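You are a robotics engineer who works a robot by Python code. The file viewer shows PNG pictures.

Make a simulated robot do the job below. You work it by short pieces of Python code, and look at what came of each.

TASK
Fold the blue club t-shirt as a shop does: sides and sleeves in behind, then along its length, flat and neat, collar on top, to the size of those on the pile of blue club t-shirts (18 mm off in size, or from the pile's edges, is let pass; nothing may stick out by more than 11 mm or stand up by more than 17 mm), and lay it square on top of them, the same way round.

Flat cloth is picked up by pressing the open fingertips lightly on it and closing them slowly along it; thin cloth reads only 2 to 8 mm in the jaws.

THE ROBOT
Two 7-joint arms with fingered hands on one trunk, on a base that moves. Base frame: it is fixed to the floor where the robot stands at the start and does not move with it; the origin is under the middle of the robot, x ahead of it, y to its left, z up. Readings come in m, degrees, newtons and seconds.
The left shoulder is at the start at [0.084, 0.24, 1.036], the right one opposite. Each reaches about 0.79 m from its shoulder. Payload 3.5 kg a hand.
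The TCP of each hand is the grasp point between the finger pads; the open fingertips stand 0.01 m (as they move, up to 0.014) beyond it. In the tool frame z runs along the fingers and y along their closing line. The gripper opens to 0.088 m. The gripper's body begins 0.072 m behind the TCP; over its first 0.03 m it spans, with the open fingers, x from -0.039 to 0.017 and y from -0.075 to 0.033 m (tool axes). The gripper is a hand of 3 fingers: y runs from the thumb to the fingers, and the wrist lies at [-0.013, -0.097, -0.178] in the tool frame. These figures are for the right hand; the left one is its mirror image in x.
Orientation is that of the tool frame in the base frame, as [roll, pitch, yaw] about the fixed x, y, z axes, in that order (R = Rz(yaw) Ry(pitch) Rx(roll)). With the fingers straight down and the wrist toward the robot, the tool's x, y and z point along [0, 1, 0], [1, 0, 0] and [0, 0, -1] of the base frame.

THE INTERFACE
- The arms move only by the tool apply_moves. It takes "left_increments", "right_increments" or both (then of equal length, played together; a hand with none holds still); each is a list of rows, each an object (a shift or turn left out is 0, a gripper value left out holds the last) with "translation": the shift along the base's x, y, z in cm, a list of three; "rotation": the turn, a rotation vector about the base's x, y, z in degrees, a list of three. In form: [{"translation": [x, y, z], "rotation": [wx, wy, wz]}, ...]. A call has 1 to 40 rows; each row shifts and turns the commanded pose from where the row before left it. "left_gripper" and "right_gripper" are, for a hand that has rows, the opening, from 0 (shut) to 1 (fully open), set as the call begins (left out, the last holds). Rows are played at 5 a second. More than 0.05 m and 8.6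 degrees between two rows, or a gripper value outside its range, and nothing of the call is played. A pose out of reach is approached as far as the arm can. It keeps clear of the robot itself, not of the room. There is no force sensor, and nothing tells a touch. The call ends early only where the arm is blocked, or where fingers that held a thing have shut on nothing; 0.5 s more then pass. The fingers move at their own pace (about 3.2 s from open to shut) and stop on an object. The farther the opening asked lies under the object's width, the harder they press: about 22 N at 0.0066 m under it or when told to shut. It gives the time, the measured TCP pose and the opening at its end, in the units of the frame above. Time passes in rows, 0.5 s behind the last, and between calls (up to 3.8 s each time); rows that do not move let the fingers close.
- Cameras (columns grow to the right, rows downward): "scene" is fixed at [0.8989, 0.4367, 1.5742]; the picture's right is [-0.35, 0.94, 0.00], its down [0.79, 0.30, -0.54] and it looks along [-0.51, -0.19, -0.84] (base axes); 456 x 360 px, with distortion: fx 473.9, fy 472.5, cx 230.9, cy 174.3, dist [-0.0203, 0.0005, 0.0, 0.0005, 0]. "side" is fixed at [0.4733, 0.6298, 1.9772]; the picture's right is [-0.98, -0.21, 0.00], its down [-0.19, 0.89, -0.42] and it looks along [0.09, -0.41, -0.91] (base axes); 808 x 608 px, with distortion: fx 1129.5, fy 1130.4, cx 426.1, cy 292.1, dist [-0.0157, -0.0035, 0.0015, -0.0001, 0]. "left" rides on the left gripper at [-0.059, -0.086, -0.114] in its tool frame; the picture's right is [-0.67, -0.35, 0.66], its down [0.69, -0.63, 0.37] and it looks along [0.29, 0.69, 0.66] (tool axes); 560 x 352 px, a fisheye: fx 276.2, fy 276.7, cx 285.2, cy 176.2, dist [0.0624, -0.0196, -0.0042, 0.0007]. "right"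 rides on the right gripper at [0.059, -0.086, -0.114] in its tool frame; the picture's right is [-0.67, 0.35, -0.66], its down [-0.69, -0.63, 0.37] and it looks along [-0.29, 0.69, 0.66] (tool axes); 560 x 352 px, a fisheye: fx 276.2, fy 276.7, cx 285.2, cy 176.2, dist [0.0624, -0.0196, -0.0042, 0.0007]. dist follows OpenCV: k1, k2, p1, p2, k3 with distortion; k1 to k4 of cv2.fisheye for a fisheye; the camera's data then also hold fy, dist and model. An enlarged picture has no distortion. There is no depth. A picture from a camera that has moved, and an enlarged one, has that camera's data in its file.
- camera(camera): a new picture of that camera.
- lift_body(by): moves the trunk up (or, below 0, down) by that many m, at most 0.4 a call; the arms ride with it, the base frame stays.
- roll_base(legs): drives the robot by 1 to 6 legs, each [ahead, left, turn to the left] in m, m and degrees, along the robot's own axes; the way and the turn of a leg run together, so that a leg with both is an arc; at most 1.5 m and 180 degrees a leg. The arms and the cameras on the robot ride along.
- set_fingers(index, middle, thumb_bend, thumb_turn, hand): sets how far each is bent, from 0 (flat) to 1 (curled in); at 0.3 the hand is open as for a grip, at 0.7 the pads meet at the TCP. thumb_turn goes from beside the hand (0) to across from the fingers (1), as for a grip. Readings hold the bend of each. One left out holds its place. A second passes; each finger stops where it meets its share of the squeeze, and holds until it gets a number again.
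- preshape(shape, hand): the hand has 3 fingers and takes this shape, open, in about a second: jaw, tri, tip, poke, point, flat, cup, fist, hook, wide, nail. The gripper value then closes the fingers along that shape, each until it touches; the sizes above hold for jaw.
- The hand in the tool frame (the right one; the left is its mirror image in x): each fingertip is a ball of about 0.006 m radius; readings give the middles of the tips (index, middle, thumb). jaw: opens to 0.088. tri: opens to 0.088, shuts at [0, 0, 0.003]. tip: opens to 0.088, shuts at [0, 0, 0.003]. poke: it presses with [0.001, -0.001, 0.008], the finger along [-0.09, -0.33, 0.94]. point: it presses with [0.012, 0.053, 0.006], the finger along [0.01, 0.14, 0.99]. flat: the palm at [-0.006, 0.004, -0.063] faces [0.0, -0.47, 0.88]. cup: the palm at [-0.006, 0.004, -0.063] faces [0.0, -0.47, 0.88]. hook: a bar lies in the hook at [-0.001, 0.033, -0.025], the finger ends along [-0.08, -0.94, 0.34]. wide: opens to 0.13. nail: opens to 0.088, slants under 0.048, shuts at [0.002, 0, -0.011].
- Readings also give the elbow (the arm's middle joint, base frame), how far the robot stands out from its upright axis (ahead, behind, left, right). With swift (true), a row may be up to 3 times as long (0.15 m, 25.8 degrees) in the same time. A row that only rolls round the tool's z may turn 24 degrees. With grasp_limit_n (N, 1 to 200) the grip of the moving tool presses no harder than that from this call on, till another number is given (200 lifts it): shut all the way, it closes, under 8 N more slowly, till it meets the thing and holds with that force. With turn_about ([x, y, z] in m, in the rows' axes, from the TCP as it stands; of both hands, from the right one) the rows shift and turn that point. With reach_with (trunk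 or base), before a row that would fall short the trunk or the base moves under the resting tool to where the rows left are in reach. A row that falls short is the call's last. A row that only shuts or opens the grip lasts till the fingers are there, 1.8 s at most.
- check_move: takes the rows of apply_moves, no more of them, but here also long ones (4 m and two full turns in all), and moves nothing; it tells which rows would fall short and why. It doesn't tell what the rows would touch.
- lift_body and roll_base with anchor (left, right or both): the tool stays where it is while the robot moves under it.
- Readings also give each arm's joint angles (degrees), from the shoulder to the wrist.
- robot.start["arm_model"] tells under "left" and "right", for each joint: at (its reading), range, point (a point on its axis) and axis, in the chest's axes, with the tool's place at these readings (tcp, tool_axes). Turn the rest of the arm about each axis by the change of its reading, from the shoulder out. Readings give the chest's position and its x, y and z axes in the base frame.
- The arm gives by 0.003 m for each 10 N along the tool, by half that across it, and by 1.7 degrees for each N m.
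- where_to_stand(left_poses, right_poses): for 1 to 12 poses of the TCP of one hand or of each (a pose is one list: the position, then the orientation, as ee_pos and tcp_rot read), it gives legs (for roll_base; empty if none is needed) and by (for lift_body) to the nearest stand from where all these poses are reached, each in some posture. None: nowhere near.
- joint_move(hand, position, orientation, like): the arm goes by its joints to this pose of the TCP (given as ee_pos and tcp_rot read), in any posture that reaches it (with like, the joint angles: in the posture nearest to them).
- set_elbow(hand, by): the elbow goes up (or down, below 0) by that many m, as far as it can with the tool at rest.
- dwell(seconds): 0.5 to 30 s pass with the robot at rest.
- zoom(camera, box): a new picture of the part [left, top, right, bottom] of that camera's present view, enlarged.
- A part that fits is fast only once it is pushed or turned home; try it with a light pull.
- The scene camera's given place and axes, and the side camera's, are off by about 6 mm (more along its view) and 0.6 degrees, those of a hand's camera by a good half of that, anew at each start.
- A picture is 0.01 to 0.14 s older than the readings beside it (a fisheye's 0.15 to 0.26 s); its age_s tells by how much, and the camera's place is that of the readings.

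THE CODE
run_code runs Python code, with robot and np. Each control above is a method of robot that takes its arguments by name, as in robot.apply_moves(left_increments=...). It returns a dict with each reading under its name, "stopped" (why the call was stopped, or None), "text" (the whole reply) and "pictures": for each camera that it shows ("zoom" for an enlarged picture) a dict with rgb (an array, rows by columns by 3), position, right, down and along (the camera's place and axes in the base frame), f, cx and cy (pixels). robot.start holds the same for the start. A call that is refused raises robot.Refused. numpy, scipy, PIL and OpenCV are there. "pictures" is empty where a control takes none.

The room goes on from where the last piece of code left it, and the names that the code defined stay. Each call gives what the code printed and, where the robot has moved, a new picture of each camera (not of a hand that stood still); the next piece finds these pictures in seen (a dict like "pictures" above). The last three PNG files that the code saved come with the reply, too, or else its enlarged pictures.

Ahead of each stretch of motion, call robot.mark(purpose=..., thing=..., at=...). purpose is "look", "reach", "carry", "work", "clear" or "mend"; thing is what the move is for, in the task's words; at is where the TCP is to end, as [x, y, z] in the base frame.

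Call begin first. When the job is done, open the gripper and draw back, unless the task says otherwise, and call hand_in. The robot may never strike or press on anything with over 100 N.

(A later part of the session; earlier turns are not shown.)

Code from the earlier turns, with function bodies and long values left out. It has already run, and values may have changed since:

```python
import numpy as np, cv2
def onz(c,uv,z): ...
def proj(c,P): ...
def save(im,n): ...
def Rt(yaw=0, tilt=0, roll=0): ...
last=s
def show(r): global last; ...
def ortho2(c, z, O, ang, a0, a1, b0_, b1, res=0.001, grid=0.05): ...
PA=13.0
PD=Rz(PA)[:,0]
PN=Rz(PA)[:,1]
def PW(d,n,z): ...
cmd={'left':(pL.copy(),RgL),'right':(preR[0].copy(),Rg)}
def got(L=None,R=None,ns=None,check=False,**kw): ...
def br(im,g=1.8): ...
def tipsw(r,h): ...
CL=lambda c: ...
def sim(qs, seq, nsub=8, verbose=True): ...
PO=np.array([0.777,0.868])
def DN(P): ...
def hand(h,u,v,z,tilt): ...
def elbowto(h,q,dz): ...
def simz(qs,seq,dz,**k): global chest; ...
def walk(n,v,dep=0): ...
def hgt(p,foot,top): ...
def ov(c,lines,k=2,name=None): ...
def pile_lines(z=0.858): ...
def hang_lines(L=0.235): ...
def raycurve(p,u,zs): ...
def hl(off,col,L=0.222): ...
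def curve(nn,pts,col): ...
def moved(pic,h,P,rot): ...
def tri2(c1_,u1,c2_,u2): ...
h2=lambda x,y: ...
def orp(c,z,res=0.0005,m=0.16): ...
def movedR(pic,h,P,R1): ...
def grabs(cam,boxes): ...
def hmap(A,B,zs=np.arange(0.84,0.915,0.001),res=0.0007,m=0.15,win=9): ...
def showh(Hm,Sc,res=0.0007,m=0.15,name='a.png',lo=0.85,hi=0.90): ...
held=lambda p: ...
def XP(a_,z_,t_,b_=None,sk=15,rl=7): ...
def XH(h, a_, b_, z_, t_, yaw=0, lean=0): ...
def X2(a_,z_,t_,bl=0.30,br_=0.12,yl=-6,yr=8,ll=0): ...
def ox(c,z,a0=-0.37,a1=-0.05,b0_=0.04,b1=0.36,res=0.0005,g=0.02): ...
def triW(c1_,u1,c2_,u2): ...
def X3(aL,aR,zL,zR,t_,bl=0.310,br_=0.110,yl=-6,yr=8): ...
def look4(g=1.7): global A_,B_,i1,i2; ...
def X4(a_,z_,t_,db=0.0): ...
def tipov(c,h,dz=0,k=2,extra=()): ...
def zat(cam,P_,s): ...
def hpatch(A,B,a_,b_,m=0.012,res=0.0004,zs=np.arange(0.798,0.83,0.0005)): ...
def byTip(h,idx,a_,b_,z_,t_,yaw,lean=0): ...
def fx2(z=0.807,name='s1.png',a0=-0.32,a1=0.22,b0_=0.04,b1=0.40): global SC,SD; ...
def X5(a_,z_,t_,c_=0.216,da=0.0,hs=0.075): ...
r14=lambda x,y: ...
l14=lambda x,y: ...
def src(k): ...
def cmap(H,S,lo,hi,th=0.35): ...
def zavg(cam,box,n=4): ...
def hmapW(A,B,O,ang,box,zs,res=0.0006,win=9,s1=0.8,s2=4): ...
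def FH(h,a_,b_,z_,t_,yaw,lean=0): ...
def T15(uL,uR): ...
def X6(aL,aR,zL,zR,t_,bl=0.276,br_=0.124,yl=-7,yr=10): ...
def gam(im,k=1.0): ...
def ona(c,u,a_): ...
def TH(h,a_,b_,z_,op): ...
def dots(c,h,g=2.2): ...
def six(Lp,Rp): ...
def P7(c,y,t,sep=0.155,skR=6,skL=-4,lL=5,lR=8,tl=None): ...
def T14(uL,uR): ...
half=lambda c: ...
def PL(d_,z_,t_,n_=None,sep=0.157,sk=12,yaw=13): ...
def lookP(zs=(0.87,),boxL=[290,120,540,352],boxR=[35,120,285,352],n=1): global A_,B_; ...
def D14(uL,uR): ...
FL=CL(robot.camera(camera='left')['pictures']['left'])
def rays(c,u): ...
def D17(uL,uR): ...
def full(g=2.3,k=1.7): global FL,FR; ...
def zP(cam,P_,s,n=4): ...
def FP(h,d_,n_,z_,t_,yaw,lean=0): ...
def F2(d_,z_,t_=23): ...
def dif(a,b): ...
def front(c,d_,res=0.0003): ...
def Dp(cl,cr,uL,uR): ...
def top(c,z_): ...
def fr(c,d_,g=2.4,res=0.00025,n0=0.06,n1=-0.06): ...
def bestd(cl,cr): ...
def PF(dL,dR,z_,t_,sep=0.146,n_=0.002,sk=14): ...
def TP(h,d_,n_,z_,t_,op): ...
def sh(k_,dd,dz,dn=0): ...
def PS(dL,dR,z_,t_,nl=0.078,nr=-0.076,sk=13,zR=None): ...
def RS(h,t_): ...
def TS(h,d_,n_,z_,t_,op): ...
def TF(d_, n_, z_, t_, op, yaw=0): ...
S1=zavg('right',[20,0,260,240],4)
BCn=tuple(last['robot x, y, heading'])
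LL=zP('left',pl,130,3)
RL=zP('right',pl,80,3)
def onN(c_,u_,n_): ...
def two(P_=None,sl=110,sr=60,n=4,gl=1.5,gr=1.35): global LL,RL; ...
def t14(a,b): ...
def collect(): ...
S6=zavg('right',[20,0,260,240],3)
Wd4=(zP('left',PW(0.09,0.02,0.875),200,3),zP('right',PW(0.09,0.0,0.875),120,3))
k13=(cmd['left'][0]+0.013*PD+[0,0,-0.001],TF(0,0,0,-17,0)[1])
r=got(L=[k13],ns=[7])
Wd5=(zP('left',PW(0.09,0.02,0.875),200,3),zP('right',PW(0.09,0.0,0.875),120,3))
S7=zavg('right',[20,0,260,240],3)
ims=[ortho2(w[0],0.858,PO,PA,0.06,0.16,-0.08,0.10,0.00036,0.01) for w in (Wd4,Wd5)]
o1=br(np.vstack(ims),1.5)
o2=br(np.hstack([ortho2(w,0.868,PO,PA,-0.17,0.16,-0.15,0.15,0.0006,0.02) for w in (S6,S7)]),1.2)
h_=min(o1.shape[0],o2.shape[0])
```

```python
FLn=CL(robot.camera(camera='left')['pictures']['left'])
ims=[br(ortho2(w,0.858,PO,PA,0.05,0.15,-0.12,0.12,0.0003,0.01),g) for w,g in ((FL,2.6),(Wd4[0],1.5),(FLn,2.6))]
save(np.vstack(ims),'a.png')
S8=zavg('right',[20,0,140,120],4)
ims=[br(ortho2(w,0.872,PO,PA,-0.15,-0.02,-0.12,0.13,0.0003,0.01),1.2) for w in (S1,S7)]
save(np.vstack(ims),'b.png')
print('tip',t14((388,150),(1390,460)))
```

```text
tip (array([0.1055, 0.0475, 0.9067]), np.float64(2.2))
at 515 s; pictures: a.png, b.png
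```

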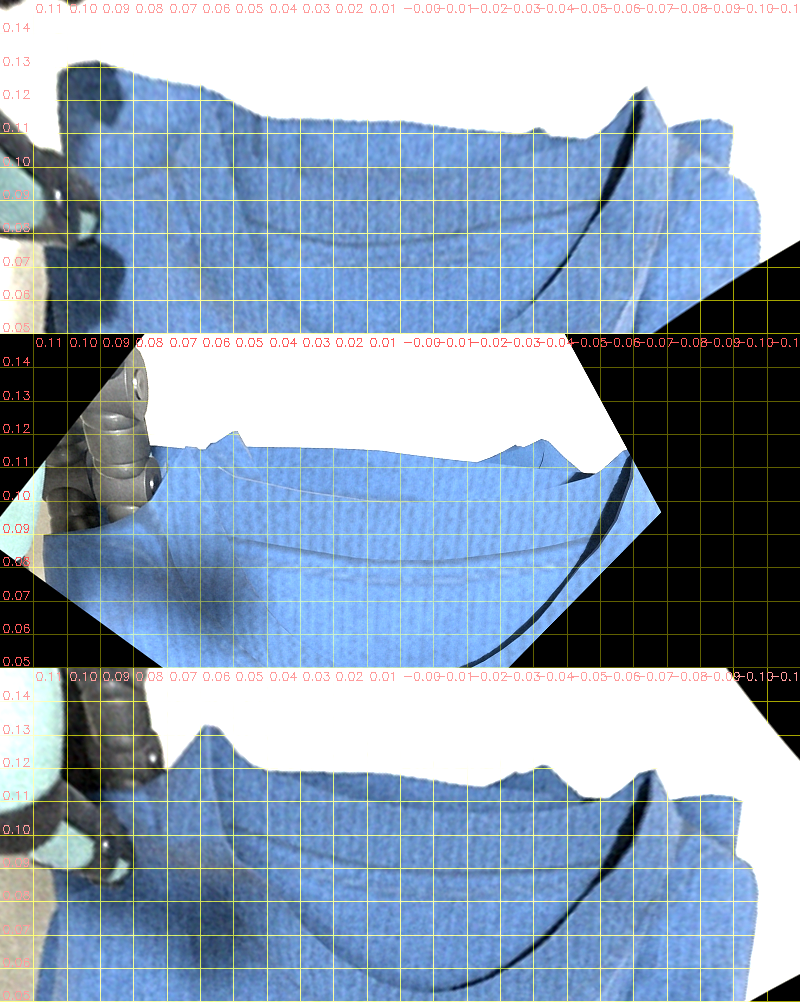

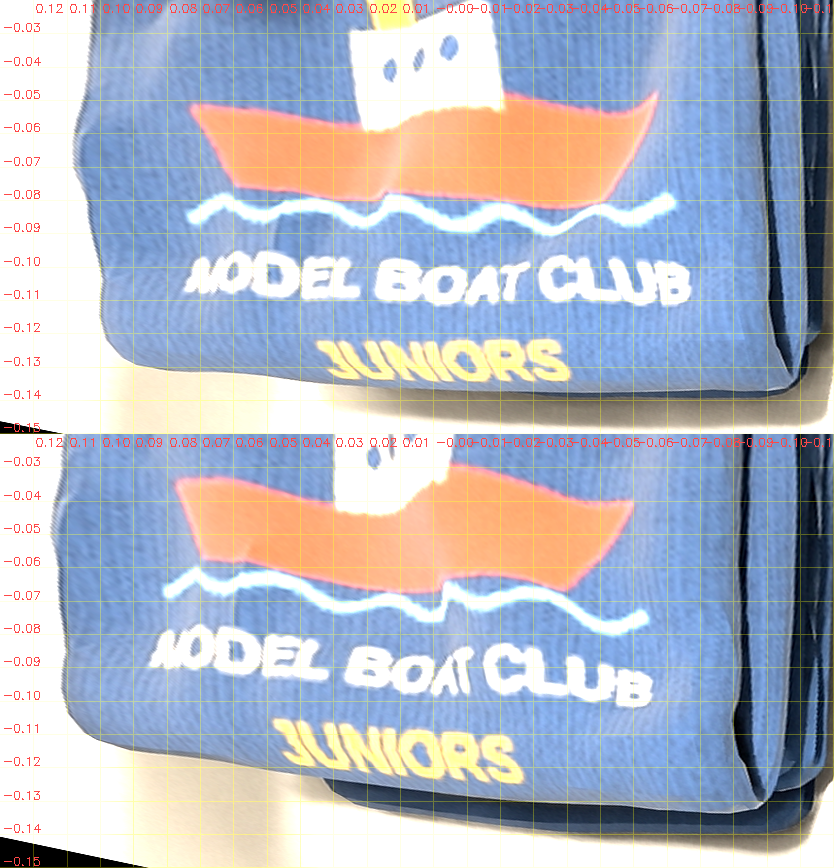

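```python
k14=(cmd['left'][0]+0.005*PD+0.006*PN+[0,0,-0.004],TF(0,0,0,-15,0)[1])
r=got(L=[k14],ns=[6])
k15=(k14[0]+0.004*PD+[0,0,0.002],TF(0,0,0,-12,0)[1]);k16=(k14[0]+0.002*PD+[0,0,0.045],TF(0,0,0,-4,0)[1])
robot.mark(purpose='clear',thing='left shoulder of the blue club t-shirt',at=[float(x) for x in k16[0]])
r=got(L=[k15,k16],ns=[8,7],left_gripper=0.55)
print(np.round(DN(tipsw(last,'left')),4));two(PW(0.1,0.07,0.875),120,66,4,1.4,1.35)
FLn=CL(robot.camera(camera='left')['pictures']['left']);S8=zavg('right',[20,0,260,240],3)
o1=br(ortho2(FLn,0.868,PO,PA,-0.05,0.16,-0.13,0.13,0.0004,0.01),2.6);o2=br(ortho2(S8,0.872,PO,PA,-0.16,0.155,-0.14,0.14,0.0006,0.02),1.2)
h_=min(o1.shape[0],o2.shape[0]);save(np.hstack([o1[:h_],o2[:h_]]),'b.png')
```

```text
t 516.6 stopped None
left [0.8486, 0.9659, 0.8891] [-165.5, 1.2, 103.1] w 0.0 bend [0.7, 0.71, 0.7, 1.0] q [97.3, 75.8, -86.9, 35.3, 130.8, -79.0, 20.1] el [0.523, 0.867, 1.084]
right [0.7474, 0.655, 0.9654] [166.4, -0.1, 127.3] w 0.0315 bend [0.56, 0.56, 0.55, 1.0] q [110.9, 4.7, -58.4, 65.5, 71.2, -76.7, 66.5] el [0.558, 0.293, 1.056]
base [0.1704, 0.4303, -4.3] chest [0.231, 0.4329, 1.0385] trunk [-0.125, 0.329]
  left ab [0.0969 0.9288 0.8891] meas-cmd mm [ 3.  -2.2  0.7] rot [-0.1 -0.5 -0.1] tips z [0.8855 0.8871 0.8879]
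  right ab [0.0132 0.6127 0.9654] meas-cmd mm [-0.1 -0.2  0.1] rot [0. 0. 0.] tips z [0.9675 0.9672 0.9578]
t 521.0 stopped None
left [0.8509, 0.9665, 0.9336] [-176.9, 1.1, 103.3] w 0.0483 bend [0.48, 0.48, 0.5, 1.0] q [100.0, 87.6, -86.0, 55.3, 120.0, -66.7, 26.6] el [0.476, 0.901, 1.109]
right [0.7475, 0.6551, 0.9654] [166.4, -0.1, 127.3] w 0.0315 bend [0.56, 0.56, 0.55, 1.0] q [110.9, 4.7, -58.4, 65.4, 71.2, -76.7, 66.5] el [0.558, 0.293, 1.056]
base [0.1704, 0.4303, -4.3] chest [0.2309, 0.4331, 1.0385] trunk [-0.125, 0.329]
  left ab [0.0992 0.9295 0.9336] meas-cmd mm [ 3.3 -2.   0.2] rot [ 0.1 -0.9  0.2] tips z [0.9279 0.9287 0.9332]
  right ab [0.0133 0.6128 0.9654] meas-cmd mm [ 0.  -0.1  0.1] rot [0. 0. 0.] tips z [0.9675 0.9672 0.9578]
[[0.1242 0.0742 0.9279]
 [0.1246 0.0894 0.9287]
 [0.0631 0.0793 0.9332]]
at 521 s; pictures: scene, left, side, a.png, b.png
```

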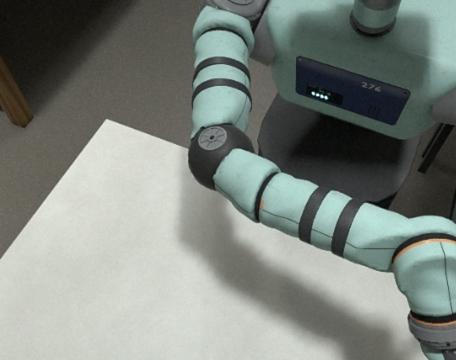

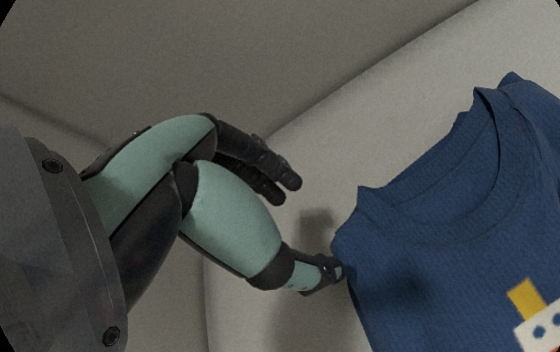

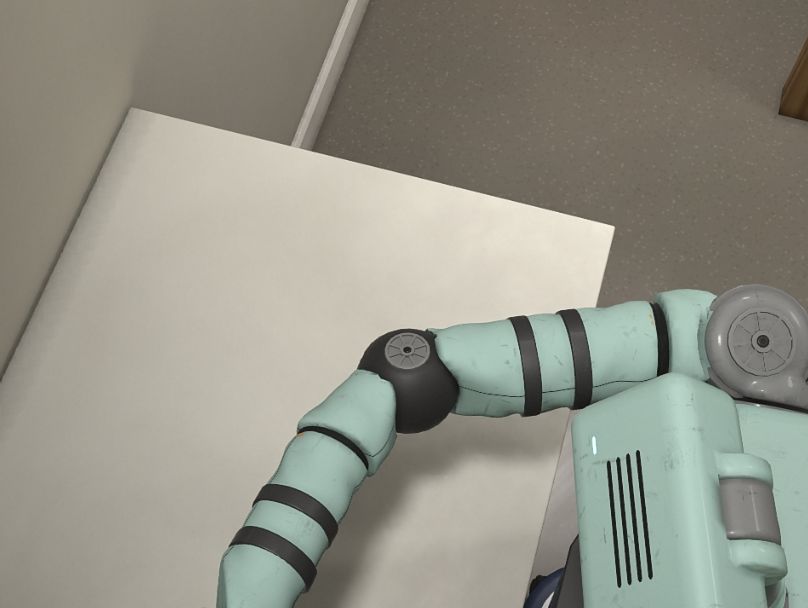

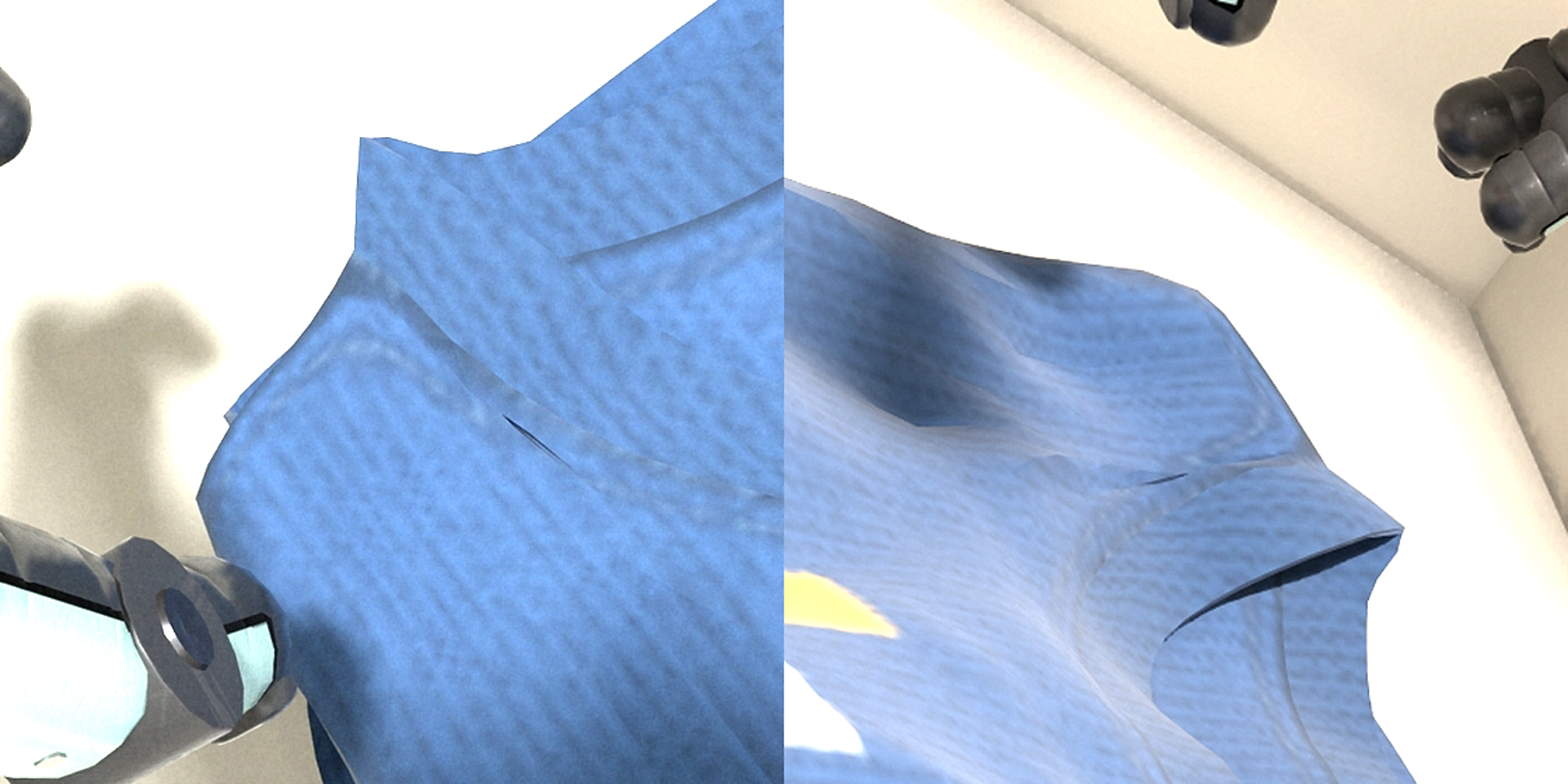

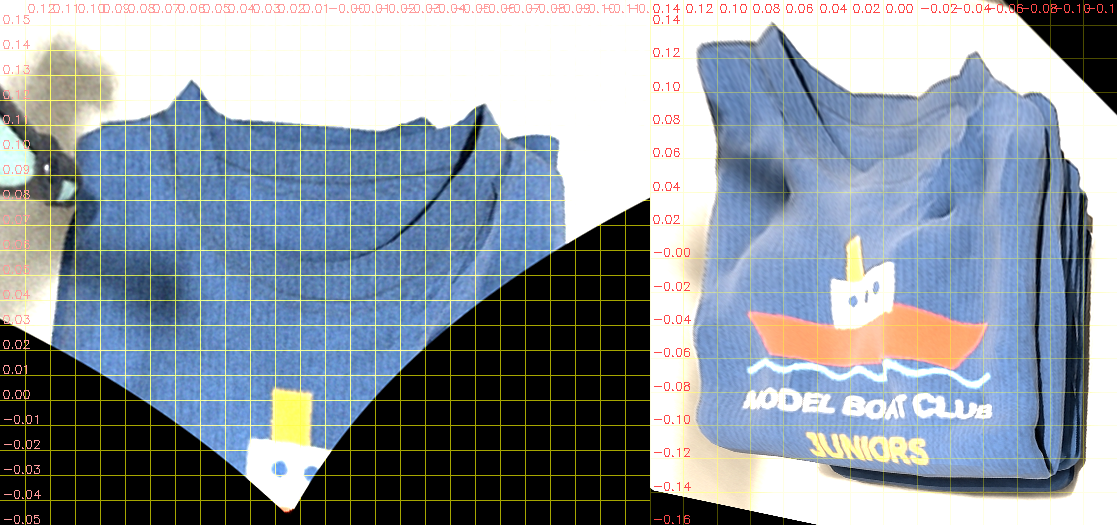

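```python
print('tip',t14((361,137),(1404,528)),'root',t14((355,252),(1325,468)))
for a in [(198,497),(208,466),(228,430),(245,385),(225,415)]:
    print(a,t14(a,(1199,292)),t14(a,(1143,271)))
print('crease',t14((508,418),(1186,475)),t14((572,468),(1145,484)))
A1=zP('left',PW(0.1,-0.07,0.87),90,4);A2=zP('right',PW(0.1,-0.07,0.87),80,4)
save(cv2.resize(np.hstack([br(A1['rgb'],1.6),br(A2['rgb'],1.35)]),None,fx=1.4,fy=1.4,interpolation=cv2.INTER_CUBIC),'a.png')
S4=zavg('left',[280,60,560,340],3)
save(cv2.resize(np.hstack([br(S4['rgb'],1.6),br(S8['rgb'],1.3)]),None,fx=1.4,fy=1.4,interpolation=cv2.INTER_CUBIC),'b.png')
```

```text
tip (array([0.1197, 0.0505, 0.8831]), np.float64(2.5)) root (array([0.1086, 0.0595, 0.883 ]), np.float64(2.4))
(198, 497) (array([0.0973, 0.0892, 0.8866]), np.float64(6.6)) (array([0.0963, 0.0934, 0.8825]), np.float64(1.2))
(208, 466) (array([0.0979, 0.0873, 0.887 ]), np.float64(2.9)) (array([0.0967, 0.0912, 0.8833]), np.float64(4.9))
(228, 430) (array([0.0974, 0.0839, 0.8884]), np.float64(1.4)) (array([0.0958, 0.0874, 0.8851]), np.float64(9.3))
(245, 385) (array([0.0974, 0.0804, 0.8899]), np.float64(6.6)) (array([0.0954, 0.0834, 0.8872]), np.float64(14.5))
(225, 415) (array([0.0985, 0.0838, 0.8882]), np.float64(3.1)) (array([0.0968, 0.0872, 0.8851]), np.float64(11.0))
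crease (array([0.0852, 0.0587, 0.8751]), np.float64(2.3)) (array([0.0775, 0.0568, 0.8729]), np.float64(2.4))
at 521 s; pictures: a.png, b.png
```

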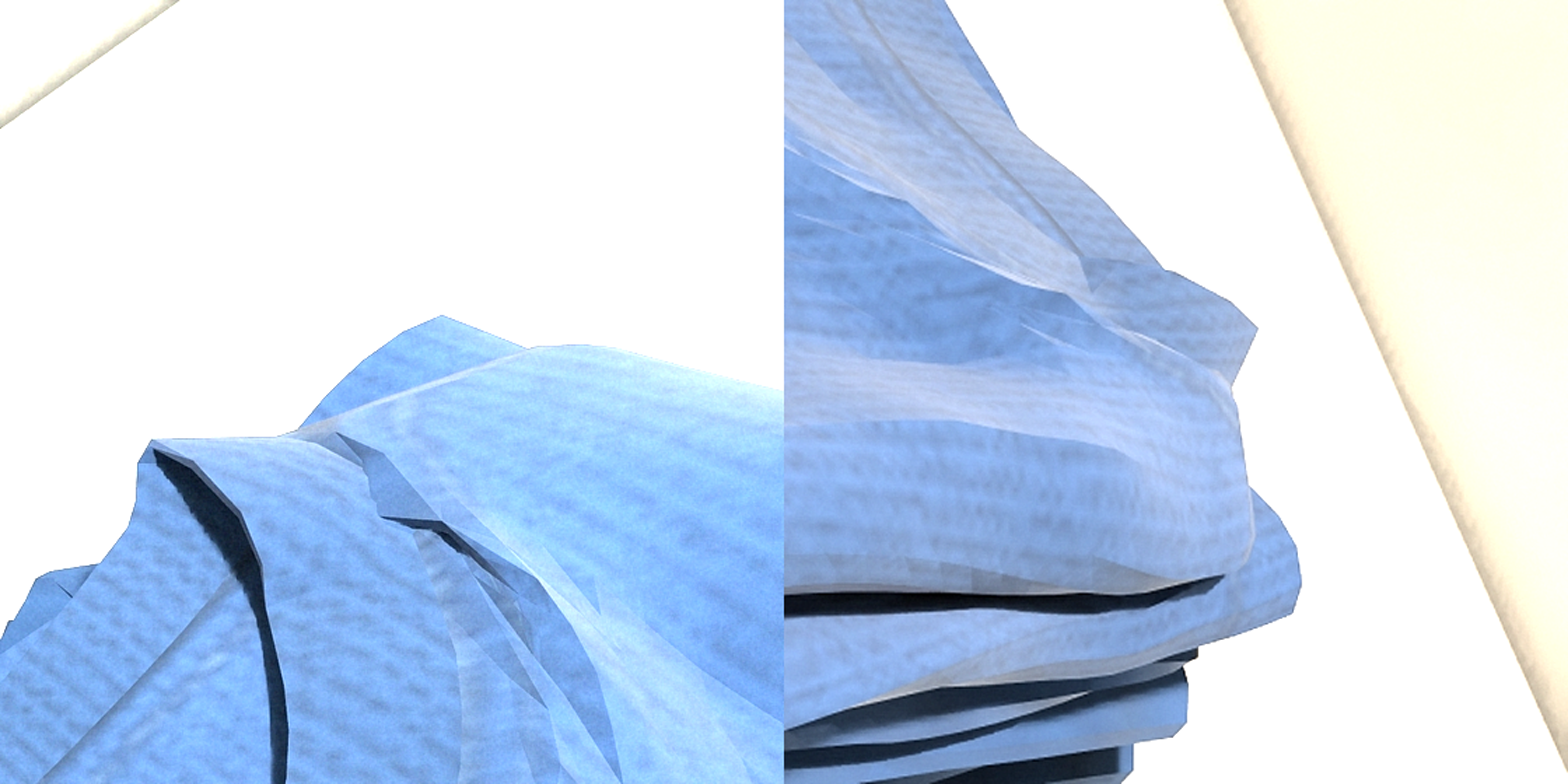

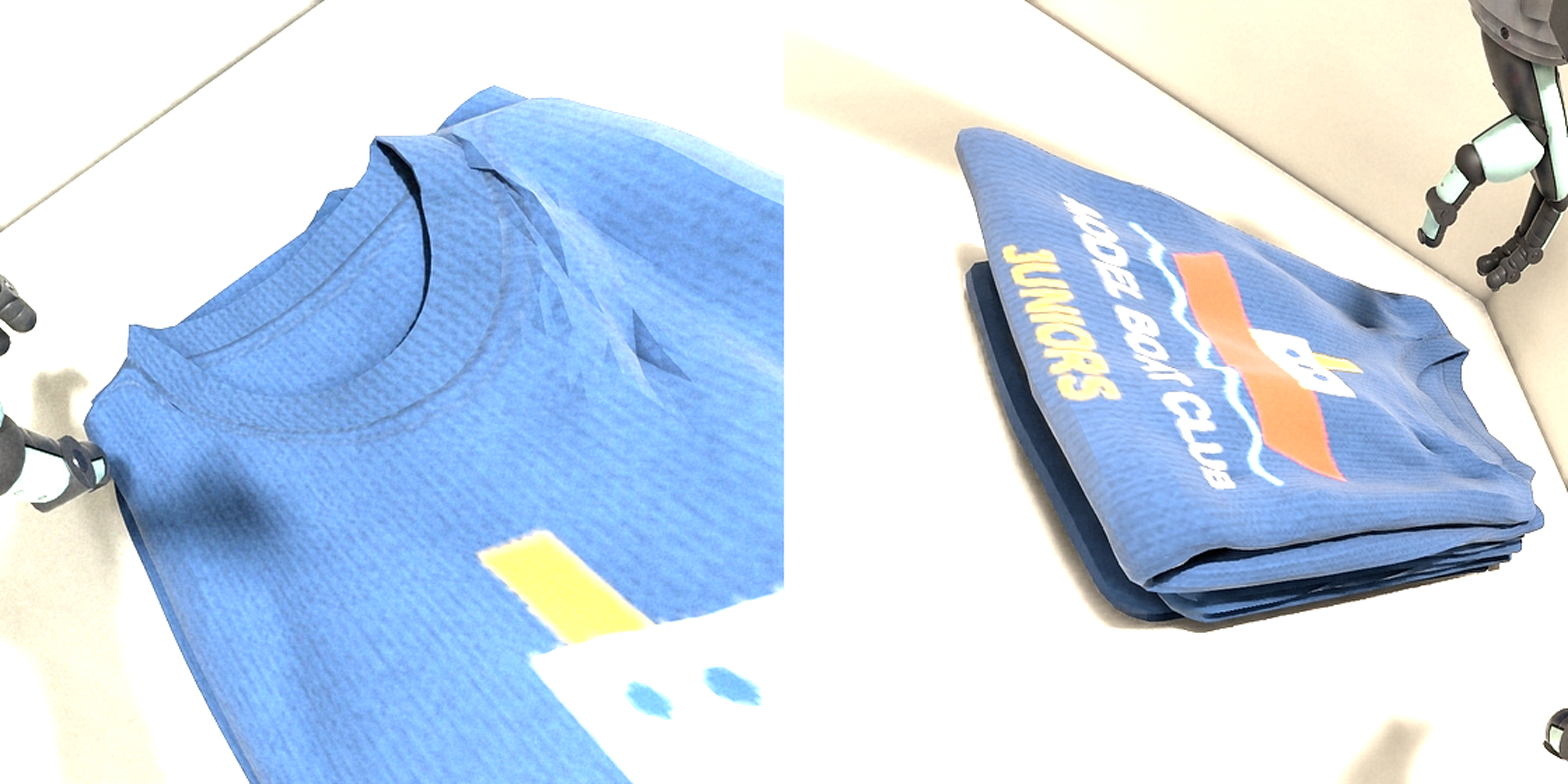

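```python
def tA(a,b): return tri2(A1,(a[0]/1.4,a[1]/1.4),A2,((b[0]-784)/1.4,b[1]/1.4))
print('tip',tA((152,440),(1258,328)),'root',tA((300,430),(1232,388)),'hem',tA((442,316),(1295,612)),tA((442,316),(1301,585)),'sh',tA((535,348),(1248,555)),tA((575,345),(1225,575)))
def tB(a,b): return tri2(S4,(a[0]/1.4,a[1]/1.4),S8,((b[0]-784)/1.4,b[1]/1.4))
print('funnel TL',tB((478,552),(1352,355)),'TR',tB((546,531),(1360,374)),'cabin TL',tB((530,655),(1291,335)))
print('window',tB((648,698),(1300,357)),tB((732,686),(1312,372)))
```

```text
tip (array([ 0.114 , -0.06  ,  0.8773]), np.float64(2.2)) root (array([ 0.1009, -0.0694,  0.8758]), np.float64(1.9)) hem (array([ 0.1074, -0.0986,  0.861 ]), np.float64(1.1)) (array([ 0.1058, -0.0964,  0.8649]), np.float64(1.9)) sh (array([ 0.0918, -0.0927,  0.8691]), np.float64(1.3)) (array([ 0.0886, -0.0946,  0.8672]), np.float64(0.9))
funnel TL (array([0.0061, 0.0203, 0.8781]), np.float64(1.4)) TR (array([0.0037, 0.0063, 0.8779]), np.float64(1.1)) cabin TL (array([-0.0165,  0.0312,  0.8706]), np.float64(5.5))
window (array([-0.0245,  0.0169,  0.8731]), np.float64(4.2)) (array([-0.026 ,  0.0046,  0.876 ]), np.float64(4.9))
at 521 s; pictures: none, as the robot has not moved
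```

```python
qs={'left':last['left_joint angles'],'right':last['right_joint angles']}
vl2=(np.array([0.665,0.975,1.04]),Rt(9,0));vr2=(np.array([0.70,0.715,1.04]),Rt(24,4))
rep=sim(qs,[('now',cmd['left'],cmd['right'],BCn,0),('view',vl2,vr2,BCn,0)])
got(L=[vl2],R=[vr2],ns=[12],check=True)
```

```text
now       gap 183 l [99, 86, -86, 52, 122, -67, 24] e0 m42 el[0.48, 0.9, 1.11] zmin1.11 | r [110, 4, -59, 63, 71, -75, 65] e0 m27 el[0.56, 0.3, 1.06] zmin1.06
view      gap 121 l [108, 124, -80, 94, 124, -80, 32] e0 m23 el[0.29, 0.95, 1.14] zmin1.12 | r [141, -21, -48, 11, 87, -85, 61] e2 m2 el[0.44, 0.43, 1.14] zmin1.07
right hand would fall short: row 4, 5, 6, 7, 8, 9, 10, 11, 12 (row 4: the arm would meet the robot's body; short by 0.004 m and 1.0 degrees; no clear posture reaches the last pose from here; it does with the base 0.0 m ahead and 0.1 to the left; it does with the tool turned by [28.0, -11.0, 1.0] degrees about the base axes; with reach_with the robot looks for a place from which the rows are in reach)
left fingertips at the last pose, as now bent (base frame): [[0.699, 0.972, 1.037], [0.696, 0.987, 1.038], [0.638, 0.968, 1.038]]
right fingertips at the last pose, as now bent (base frame): [[0.718, 0.727, 1.038], [0.722, 0.714, 1.038], [0.679, 0.705, 1.036]]
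at 521 s; pictures: scene, side
```

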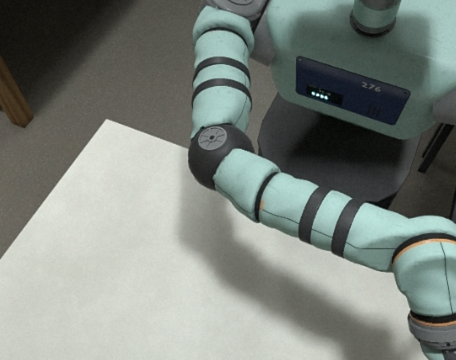

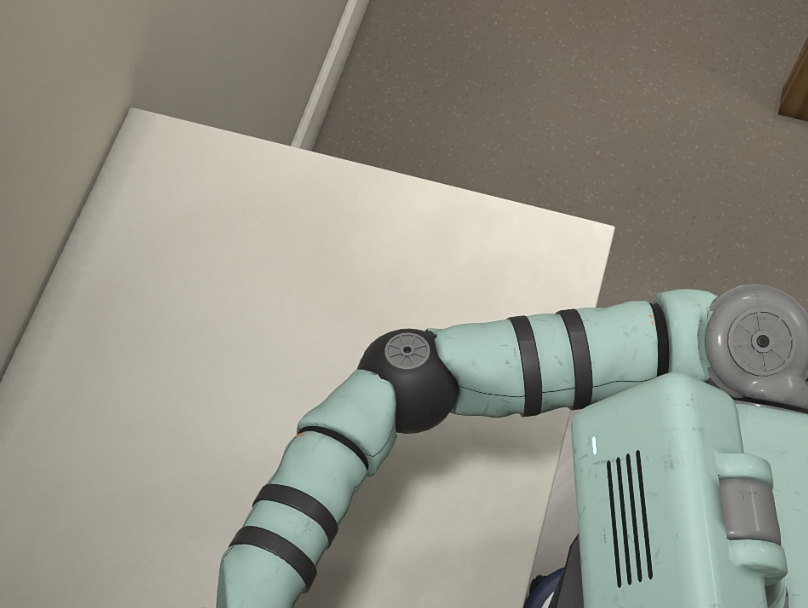

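```python
vl2=(np.array([0.662,1.0,1.02]),Rt(0,0))
rep=sim(qs,[('now',cmd['left'],cmd['right'],BCn,0),('view',vl2,cmd['right'],BCn,0)])
robot.mark(purpose='look',thing='blue club t-shirt on the pile',at=[float(x) for x in vl2[0]])
r=got(L=[vl2],ns=[11])
T1=zavg('left',[300,80,560,340],4);print(DN(T1['position']))
save(cv2.resize(np.hstack([br(T1['rgb'],1.6),br(S8['rgb'],1.3)]),None,fx=1.4,fy=1.4,interpolation=cv2.INTER_CUBIC),'a.png')
save(br(ortho2(T1,0.872,PO,PA,-0.16,0.155,-0.14,0.14,0.00035,0.02),1.6),'b.png')
```

```text
now       gap 183 l [99, 86, -86, 52, 122, -67, 24] e0 m42 el[0.48, 0.9, 1.11] zmin1.11 | r [110, 4, -59, 63, 71, -75, 65] e0 m27 el[0.56, 0.3, 1.06] zmin1.06
view      gap 199 l [103, 124, -82, 88, 133, -75, 12] e0 m23 el[0.29, 0.94, 1.14] zmin1.12 | r [110, 4, -59, 63, 71, -75, 65] e0 m27 el[0.56, 0.3, 1.06] zmin1.06
t 523.7 stopped None
left [0.6643, 0.9973, 1.0211] [179.3, 0.2, 90.0] w 0.0483 bend [0.48, 0.48, 0.5, 1.0] q [107.4, 125.1, -83.4, 89.2, 131.7, -75.9, 14.0] el [0.288, 0.947, 1.1341]
right [0.7474, 0.6549, 0.9653] [166.4, -0.1, 127.3] w 0.0315 bend [0.56, 0.56, 0.55, 1.0] q [110.7, 4.6, -58.4, 65.2, 71.1, -76.4, 66.1] el [0.557, 0.293, 1.056]
base [0.1704, 0.4303, -4.3] chest [0.2295, 0.4333, 1.0393] trunk [-0.125, 0.329]
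  left ab [-0.0889  0.9498  1.0211] meas-cmd mm [ 2.3 -2.7  1.1] rot [-0.2 -0.7  0. ] tips z [1.0173 1.0183 1.0186]
  right ab [0.0132 0.6126 0.9653] meas-cmd mm [-0.1 -0.3  0. ] rot [0. 0. 0.] tips z [0.9674 0.9671 0.9577]
[[-0.1769  0.1198  1.1321]]
at 524 s; pictures: scene, left, side, a.png, b.png
```

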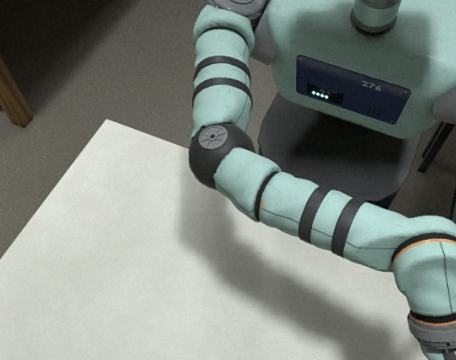

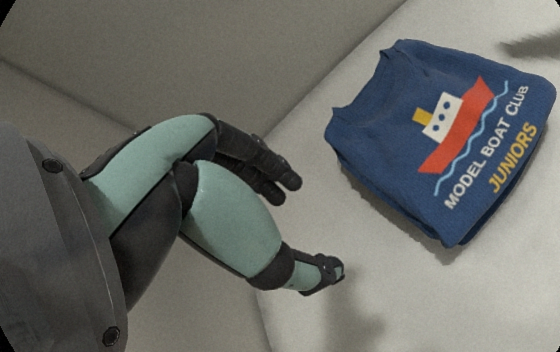

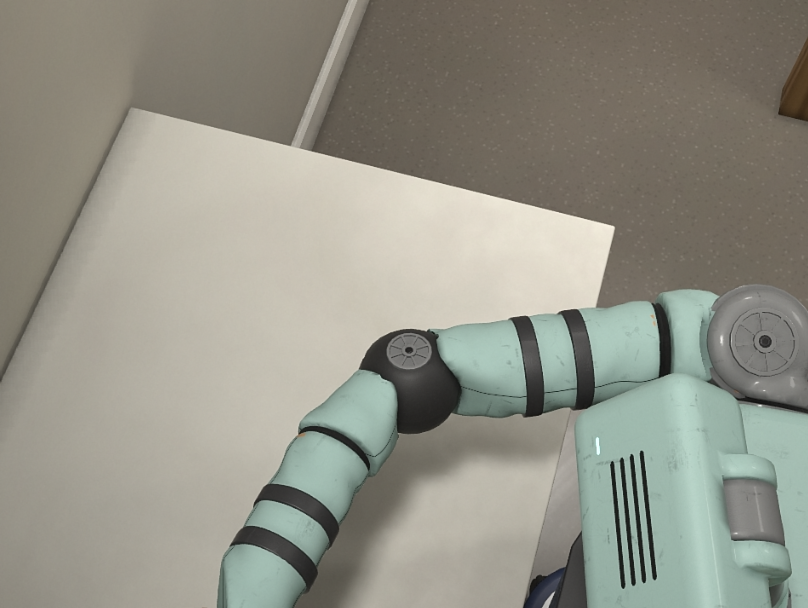

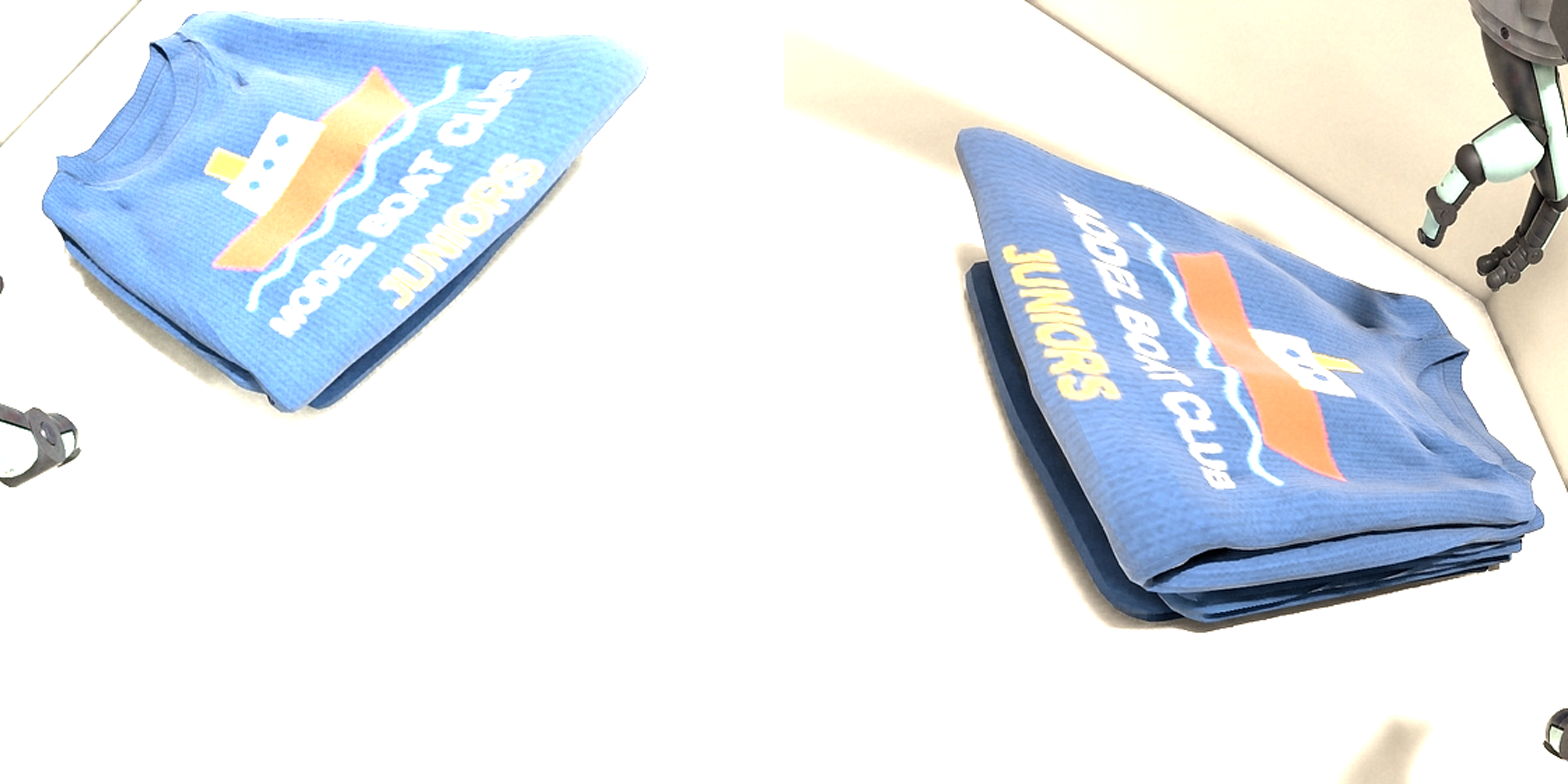

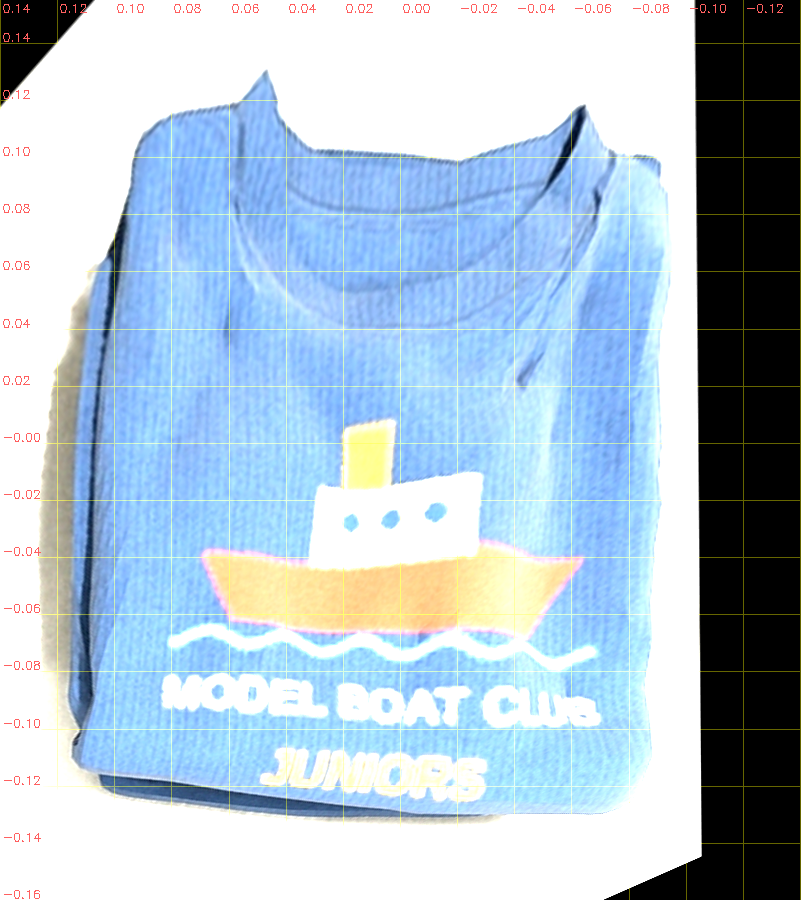

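```python
def mosaic(cam,z_list=None,size=110,n=3):
    out=[]
    for d_,n_ in ((0.06,0.055),(0.06,-0.05),(-0.06,0.06),(-0.06,-0.045)):
        out.append(zP(cam,PW(d_,n_,0.873),size if d_>0 else int(size*1.35),n))
    return out
ML=mosaic('left',size=110);MR=mosaic('right',size=120)
zs=np.arange(0.850,0.900,0.001);tiles=[]
for i,(d0,d1,n0,n1) in enumerate(((0,0.13,0,0.12),(0,0.13,-0.11,0),(-0.135,0,0,0.12),(-0.135,0,-0.11,0))):
    f_=lambda c:dict(c,rgb=(c['rgb']*0.8).astype(np.uint8))
    H_,S_=hmapW(f_(ML[i]),f_(MR[i]),PO,PA,(d0,d1,n0,n1),zs,res=0.0005,win=9)
    tiles.append((H_,S_))
Hh=np.vstack([np.hstack([tiles[0][0],tiles[1][0]]),np.hstack([tiles[2][0],tiles[3][0]])]);Ss=np.vstack([np.hstack([tiles[0][1],tiles[1][1]]),np.hstack([tiles[2][1],tiles[3][1]])])
save(cmap(Hh,Ss,0.855,0.892,0.35),'a.png');print(np.percentile(Hh[Ss>0.45],[5,25,50,75,95,99]))
```

```text
[0.861 0.868 0.874 0.887 0.894 0.9  ]
at 524 s; pictures: a.png
```

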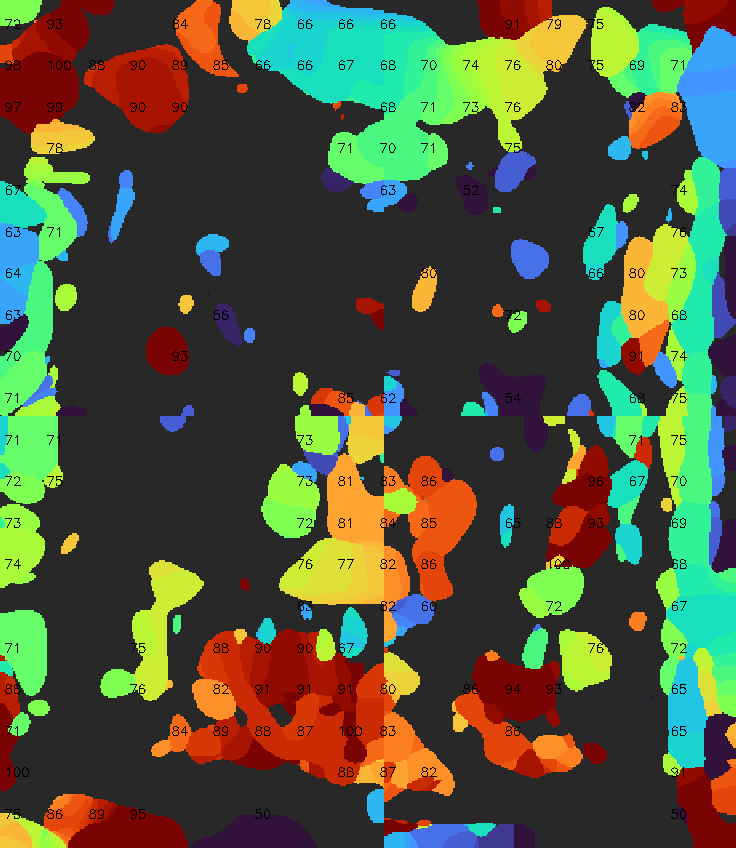

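```python
def shiftc(c_,v): 
    c2_=dict(c_);c2_['position']=np.array(c_['position'])+v;return c2_
bl=np.array(ML[0]['position'])-np.array(MR[0]['position'])
f_=lambda c:dict(c,rgb=(c['rgb']*0.7).astype(np.uint8))
boxes=((0,0.13,0,0.12),(0,0.13,-0.11,0),(-0.135,0,0,0.12),(-0.135,0,-0.11,0));tiles=[]
for i,bx in enumerate(boxes):
    C_=PW((bx[0]+bx[1])/2,(bx[2]+bx[3])/2,0.875);nn=np.cross(bl,C_-np.array(MR[i]['position']));nn/=np.linalg.norm(nn)
    res_=[]
    for e_ in np.arange(-0.005,0.0051,0.001):
        H_,S_=hmapW(f_(shiftc(ML[i],e_*nn)),f_(MR[i]),PO,PA,bx,np.arange(0.855,0.9,0.002),res=0.0006,win=9);res_.append((round(float(np.mean(S_)),3),round(e_,4)))
    e_=max(res_)[1];print(i,res_)
    tiles.append(hmapW(f_(shiftc(ML[i],e_*nn)),f_(MR[i]),PO,PA,bx,zs,res=0.0005,win=9))
Hh=np.vstack([np.hstack([tiles[0][0],tiles[1][0]]),np.hstack([tiles[2][0],tiles[3][0]])]);Ss=np.vstack([np.hstack([tiles[0][1],tiles[1][1]]),np.hstack([tiles[2][1],tiles[3][1]])])
save(cmap(Hh,Ss,0.855,0.895,0.3),'a.png');print(np.percentile(Hh[Ss>0.45],[5,25,50,75,95,99]))
```

```text
0 [(0.29, np.float64(-0.005)), (0.306, np.float64(-0.004)), (0.321, np.float64(-0.003)), (0.345, np.float64(-0.002)), (0.331, np.float64(-0.001)), (0.325, np.float64(0.0)), (0.309, np.float64(0.001)), (0.296, np.float64(0.002)), (0.282, np.float64(0.003)), (0.272, np.float64(0.004)), (0.263, np.float64(0.005))]
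1 [(0.311, np.float64(-0.005)), (0.31, np.float64(-0.004)), (0.321, np.float64(-0.003)), (0.349, np.float64(-0.002)), (0.353, np.float64(-0.001)), (0.35, np.float64(0.0)), (0.336, np.float64(0.001)), (0.324, np.float64(0.002)), (0.322, np.float64(0.003)), (0.32, np.float64(0.004)), (0.327, np.float64(0.005))]
2 [(0.3, np.float64(-0.005)), (0.328, np.float64(-0.004)), (0.412, np.float64(-0.003)), (0.451, np.float64(-0.002)), (0.369, np.float64(-0.001)), (0.324, np.float64(0.0)), (0.312, np.float64(0.001)), (0.306, np.float64(0.002)), (0.278, np.float64(0.003)), (0.255, np.float64(0.004)), (0.238, np.float64(0.005))]
3 [(0.311, np.float64(-0.005)), (0.337, np.float64(-0.004)), (0.383, np.float64(-0.003)), (0.432, np.float64(-0.002)), (0.388, np.float64(-0.001)), (0.332, np.float64(0.0)), (0.311, np.float64(0.001)), (0.306, np.float64(0.002)), (0.317, np.float64(0.003)), (0.32, np.float64(0.004)), (0.312, np.float64(0.005))]
[0.858 0.869 0.874 0.878 0.892 0.9  ]
at 524 s; pictures: a.png
```

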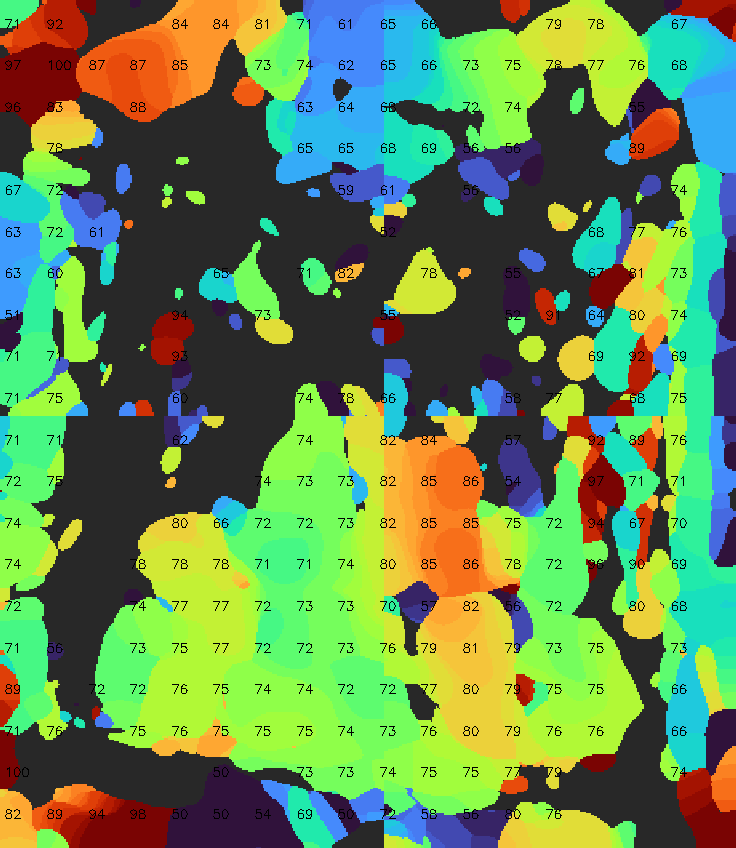

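```python
qs={'left':last['left_joint angles'],'right':last['right_joint angles']}
for yw in (0,-10,-20):
    ks=[TF(0.114,-0.080,0.895,-20,0.03,yw),TF(0.106,-0.080,0.861,-22,0.03,yw),TF(0.086,-0.080,0.861,-22,0.03,yw),TF(0.088,-0.080,0.883,-21,0.03,yw),TF(0.104,-0.082,0.882,-15,0.03,yw)]
    print(yw);rep=sim(qs,[('now',cmd['left'],cmd['right'],BCn,0)]+[(str(i),k,cmd['right'],BCn,0) for i,k in enumerate(ks)])
    got(L=ks,ns=[16,5,4,5,5],check=True)
```

```text
0
now       gap 230 l [107, 124, -85, 88, 132, -76, 12] e0 m23 el[0.29, 0.95, 1.14] zmin1.14 | r [110, 4, -59, 63, 71, -75, 65] e0 m27 el[0.56, 0.3, 1.06] zmin1.06
0         gap 58 l [104, 55, -86, 25, 128, -90, 36] e0 m23 el[0.59, 0.77, 1.08] zmin1.08 | r [110, 4, -59, 63, 71, -75, 65] e0 m27 el[0.56, 0.3, 1.06] zmin1.06
1         gap 60 l [100, 56, -86, 29, 128, -87, 37] e0 m23 el[0.58, 0.78, 1.07] zmin1.07 | r [110, 4, -59, 63, 71, -75, 65] e0 m27 el[0.56, 0.3, 1.06] zmin1.06
2         gap 73 l [100, 65, -88, 46, 125, -84, 45] e0 m30 el[0.56, 0.82, 1.08] zmin1.07 | r [110, 4, -59, 63, 71, -75, 65] e0 m27 el[0.56, 0.3, 1.06] zmin1.06
3         gap 85 l [103, 65, -88, 46, 126, -86, 46] e0 m38 el[0.56, 0.82, 1.09] zmin1.08 | r [110, 4, -59, 63, 71, -75, 65] e0 m27 el[0.56, 0.3, 1.06] zmin1.06
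4         gap 86 l [102, 67, -88, 50, 120, -78, 46] e0 m39 el[0.55, 0.83, 1.09] zmin1.09 | r [110, 4, -59, 63, 71, -75, 65] e0 m27 el[0.56, 0.3, 1.06] zmin1.06
every row is in reach
left fingertips at the last pose, as now bent (base frame): [[0.922, 0.808, 0.877], [0.919, 0.823, 0.877], [0.864, 0.799, 0.893]]
-10
now       gap 230 l [107, 124, -85, 88, 132, -76, 12] e0 m23 el[0.29, 0.95, 1.14] zmin1.14 | r [110, 4, -59, 63, 71, -75, 65] e0 m27 el[0.56, 0.3, 1.06] zmin1.06
0         gap 44 l [103, 52, -85, 17, 132, -91, 22] e0 m15 el[0.59, 0.76, 1.08] zmin1.08 | r [110, 4, -59, 63, 71, -75, 65] e0 m27 el[0.56, 0.3, 1.06] zmin1.06
1         gap 46 l [100, 54, -86, 24, 131, -88, 24] e0 m16 el[0.59, 0.77, 1.07] zmin1.07 | r [110, 4, -59, 63, 71, -75, 65] e0 m27 el[0.56, 0.3, 1.06] zmin1.06
2         gap 66 l [100, 64, -88, 44, 128, -84, 33] e0 m26 el[0.56, 0.82, 1.08] zmin1.07 | r [110, 4, -59, 63, 71, -75, 65] e0 m27 el[0.56, 0.3, 1.06] zmin1.06
3         gap 81 l [102, 65, -88, 44, 129, -86, 34] e0 m35 el[0.56, 0.82, 1.09] zmin1.08 | r [110, 4, -59, 63, 71, -75, 65] e0 m27 el[0.56, 0.3, 1.06] zmin1.06
4         gap 83 l [101, 67, -87, 48, 124, -77, 32] e0 m36 el[0.56, 0.83, 1.09] zmin1.09 | r [110, 4, -59, 63, 71, -75, 65] e0 m27 el[0.56, 0.3, 1.06] zmin1.06
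every row is in reach
left fingertips at the last pose, as now bent (base frame): [[0.922, 0.804, 0.877], [0.921, 0.819, 0.877], [0.863, 0.806, 0.893]]
-20
now       gap 230 l [107, 124, -85, 88, 132, -76, 12] e0 m23 el[0.29, 0.95, 1.14] zmin1.14 | r [110, 4, -59, 63, 71, -75, 65] e0 m27 el[0.56, 0.3, 1.06] zmin1.06
0         gap 34 l [103, 50, -85, 12, 135, -92, 9] e4 m10 el[0.59, 0.75, 1.08] zmin1.08 | r [110, 4, -59, 63, 71, -75, 65] e0 m27 el[0.56, 0.3, 1.06] zmin1.06
1         gap 29 l [100, 48, -85, 11, 136, -91, 9] e3 m9 el[0.6, 0.75, 1.06] zmin1.06 | r [110, 4, -59, 63, 71, -75, 65] e0 m27 el[0.56, 0.3, 1.06] zmin1.06
2         gap 39 l [100, 63, -88, 41, 132, -85, 21] e2 m13 el[0.56, 0.81, 1.08] zmin1.06 | r [110, 4, -59, 63, 71, -75, 65] e0 m27 el[0.56, 0.3, 1.06] zmin1.06
3         gap 79 l [102, 64, -88, 41, 132, -86, 21] e0 m32 el[0.56, 0.81, 1.09] zmin1.08 | r [110, 4, -59, 63, 71, -75, 65] e0 m27 el[0.56, 0.3, 1.06] zmin1.06
4         gap 82 l [101, 66, -87, 44, 129, -78, 19] e0 m32 el[0.56, 0.82, 1.09] zmin1.09 | r [110, 4, -59, 63, 71, -75, 65] e0 m27 el[0.56, 0.3, 1.06] zmin1.06
every row is in reach
left fingertips at the last pose, as now bent (base frame): [[0.92, 0.8, 0.877], [0.922, 0.815, 0.877], [0.863, 0.812, 0.893]]
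at 524 s; pictures: scene, side
```

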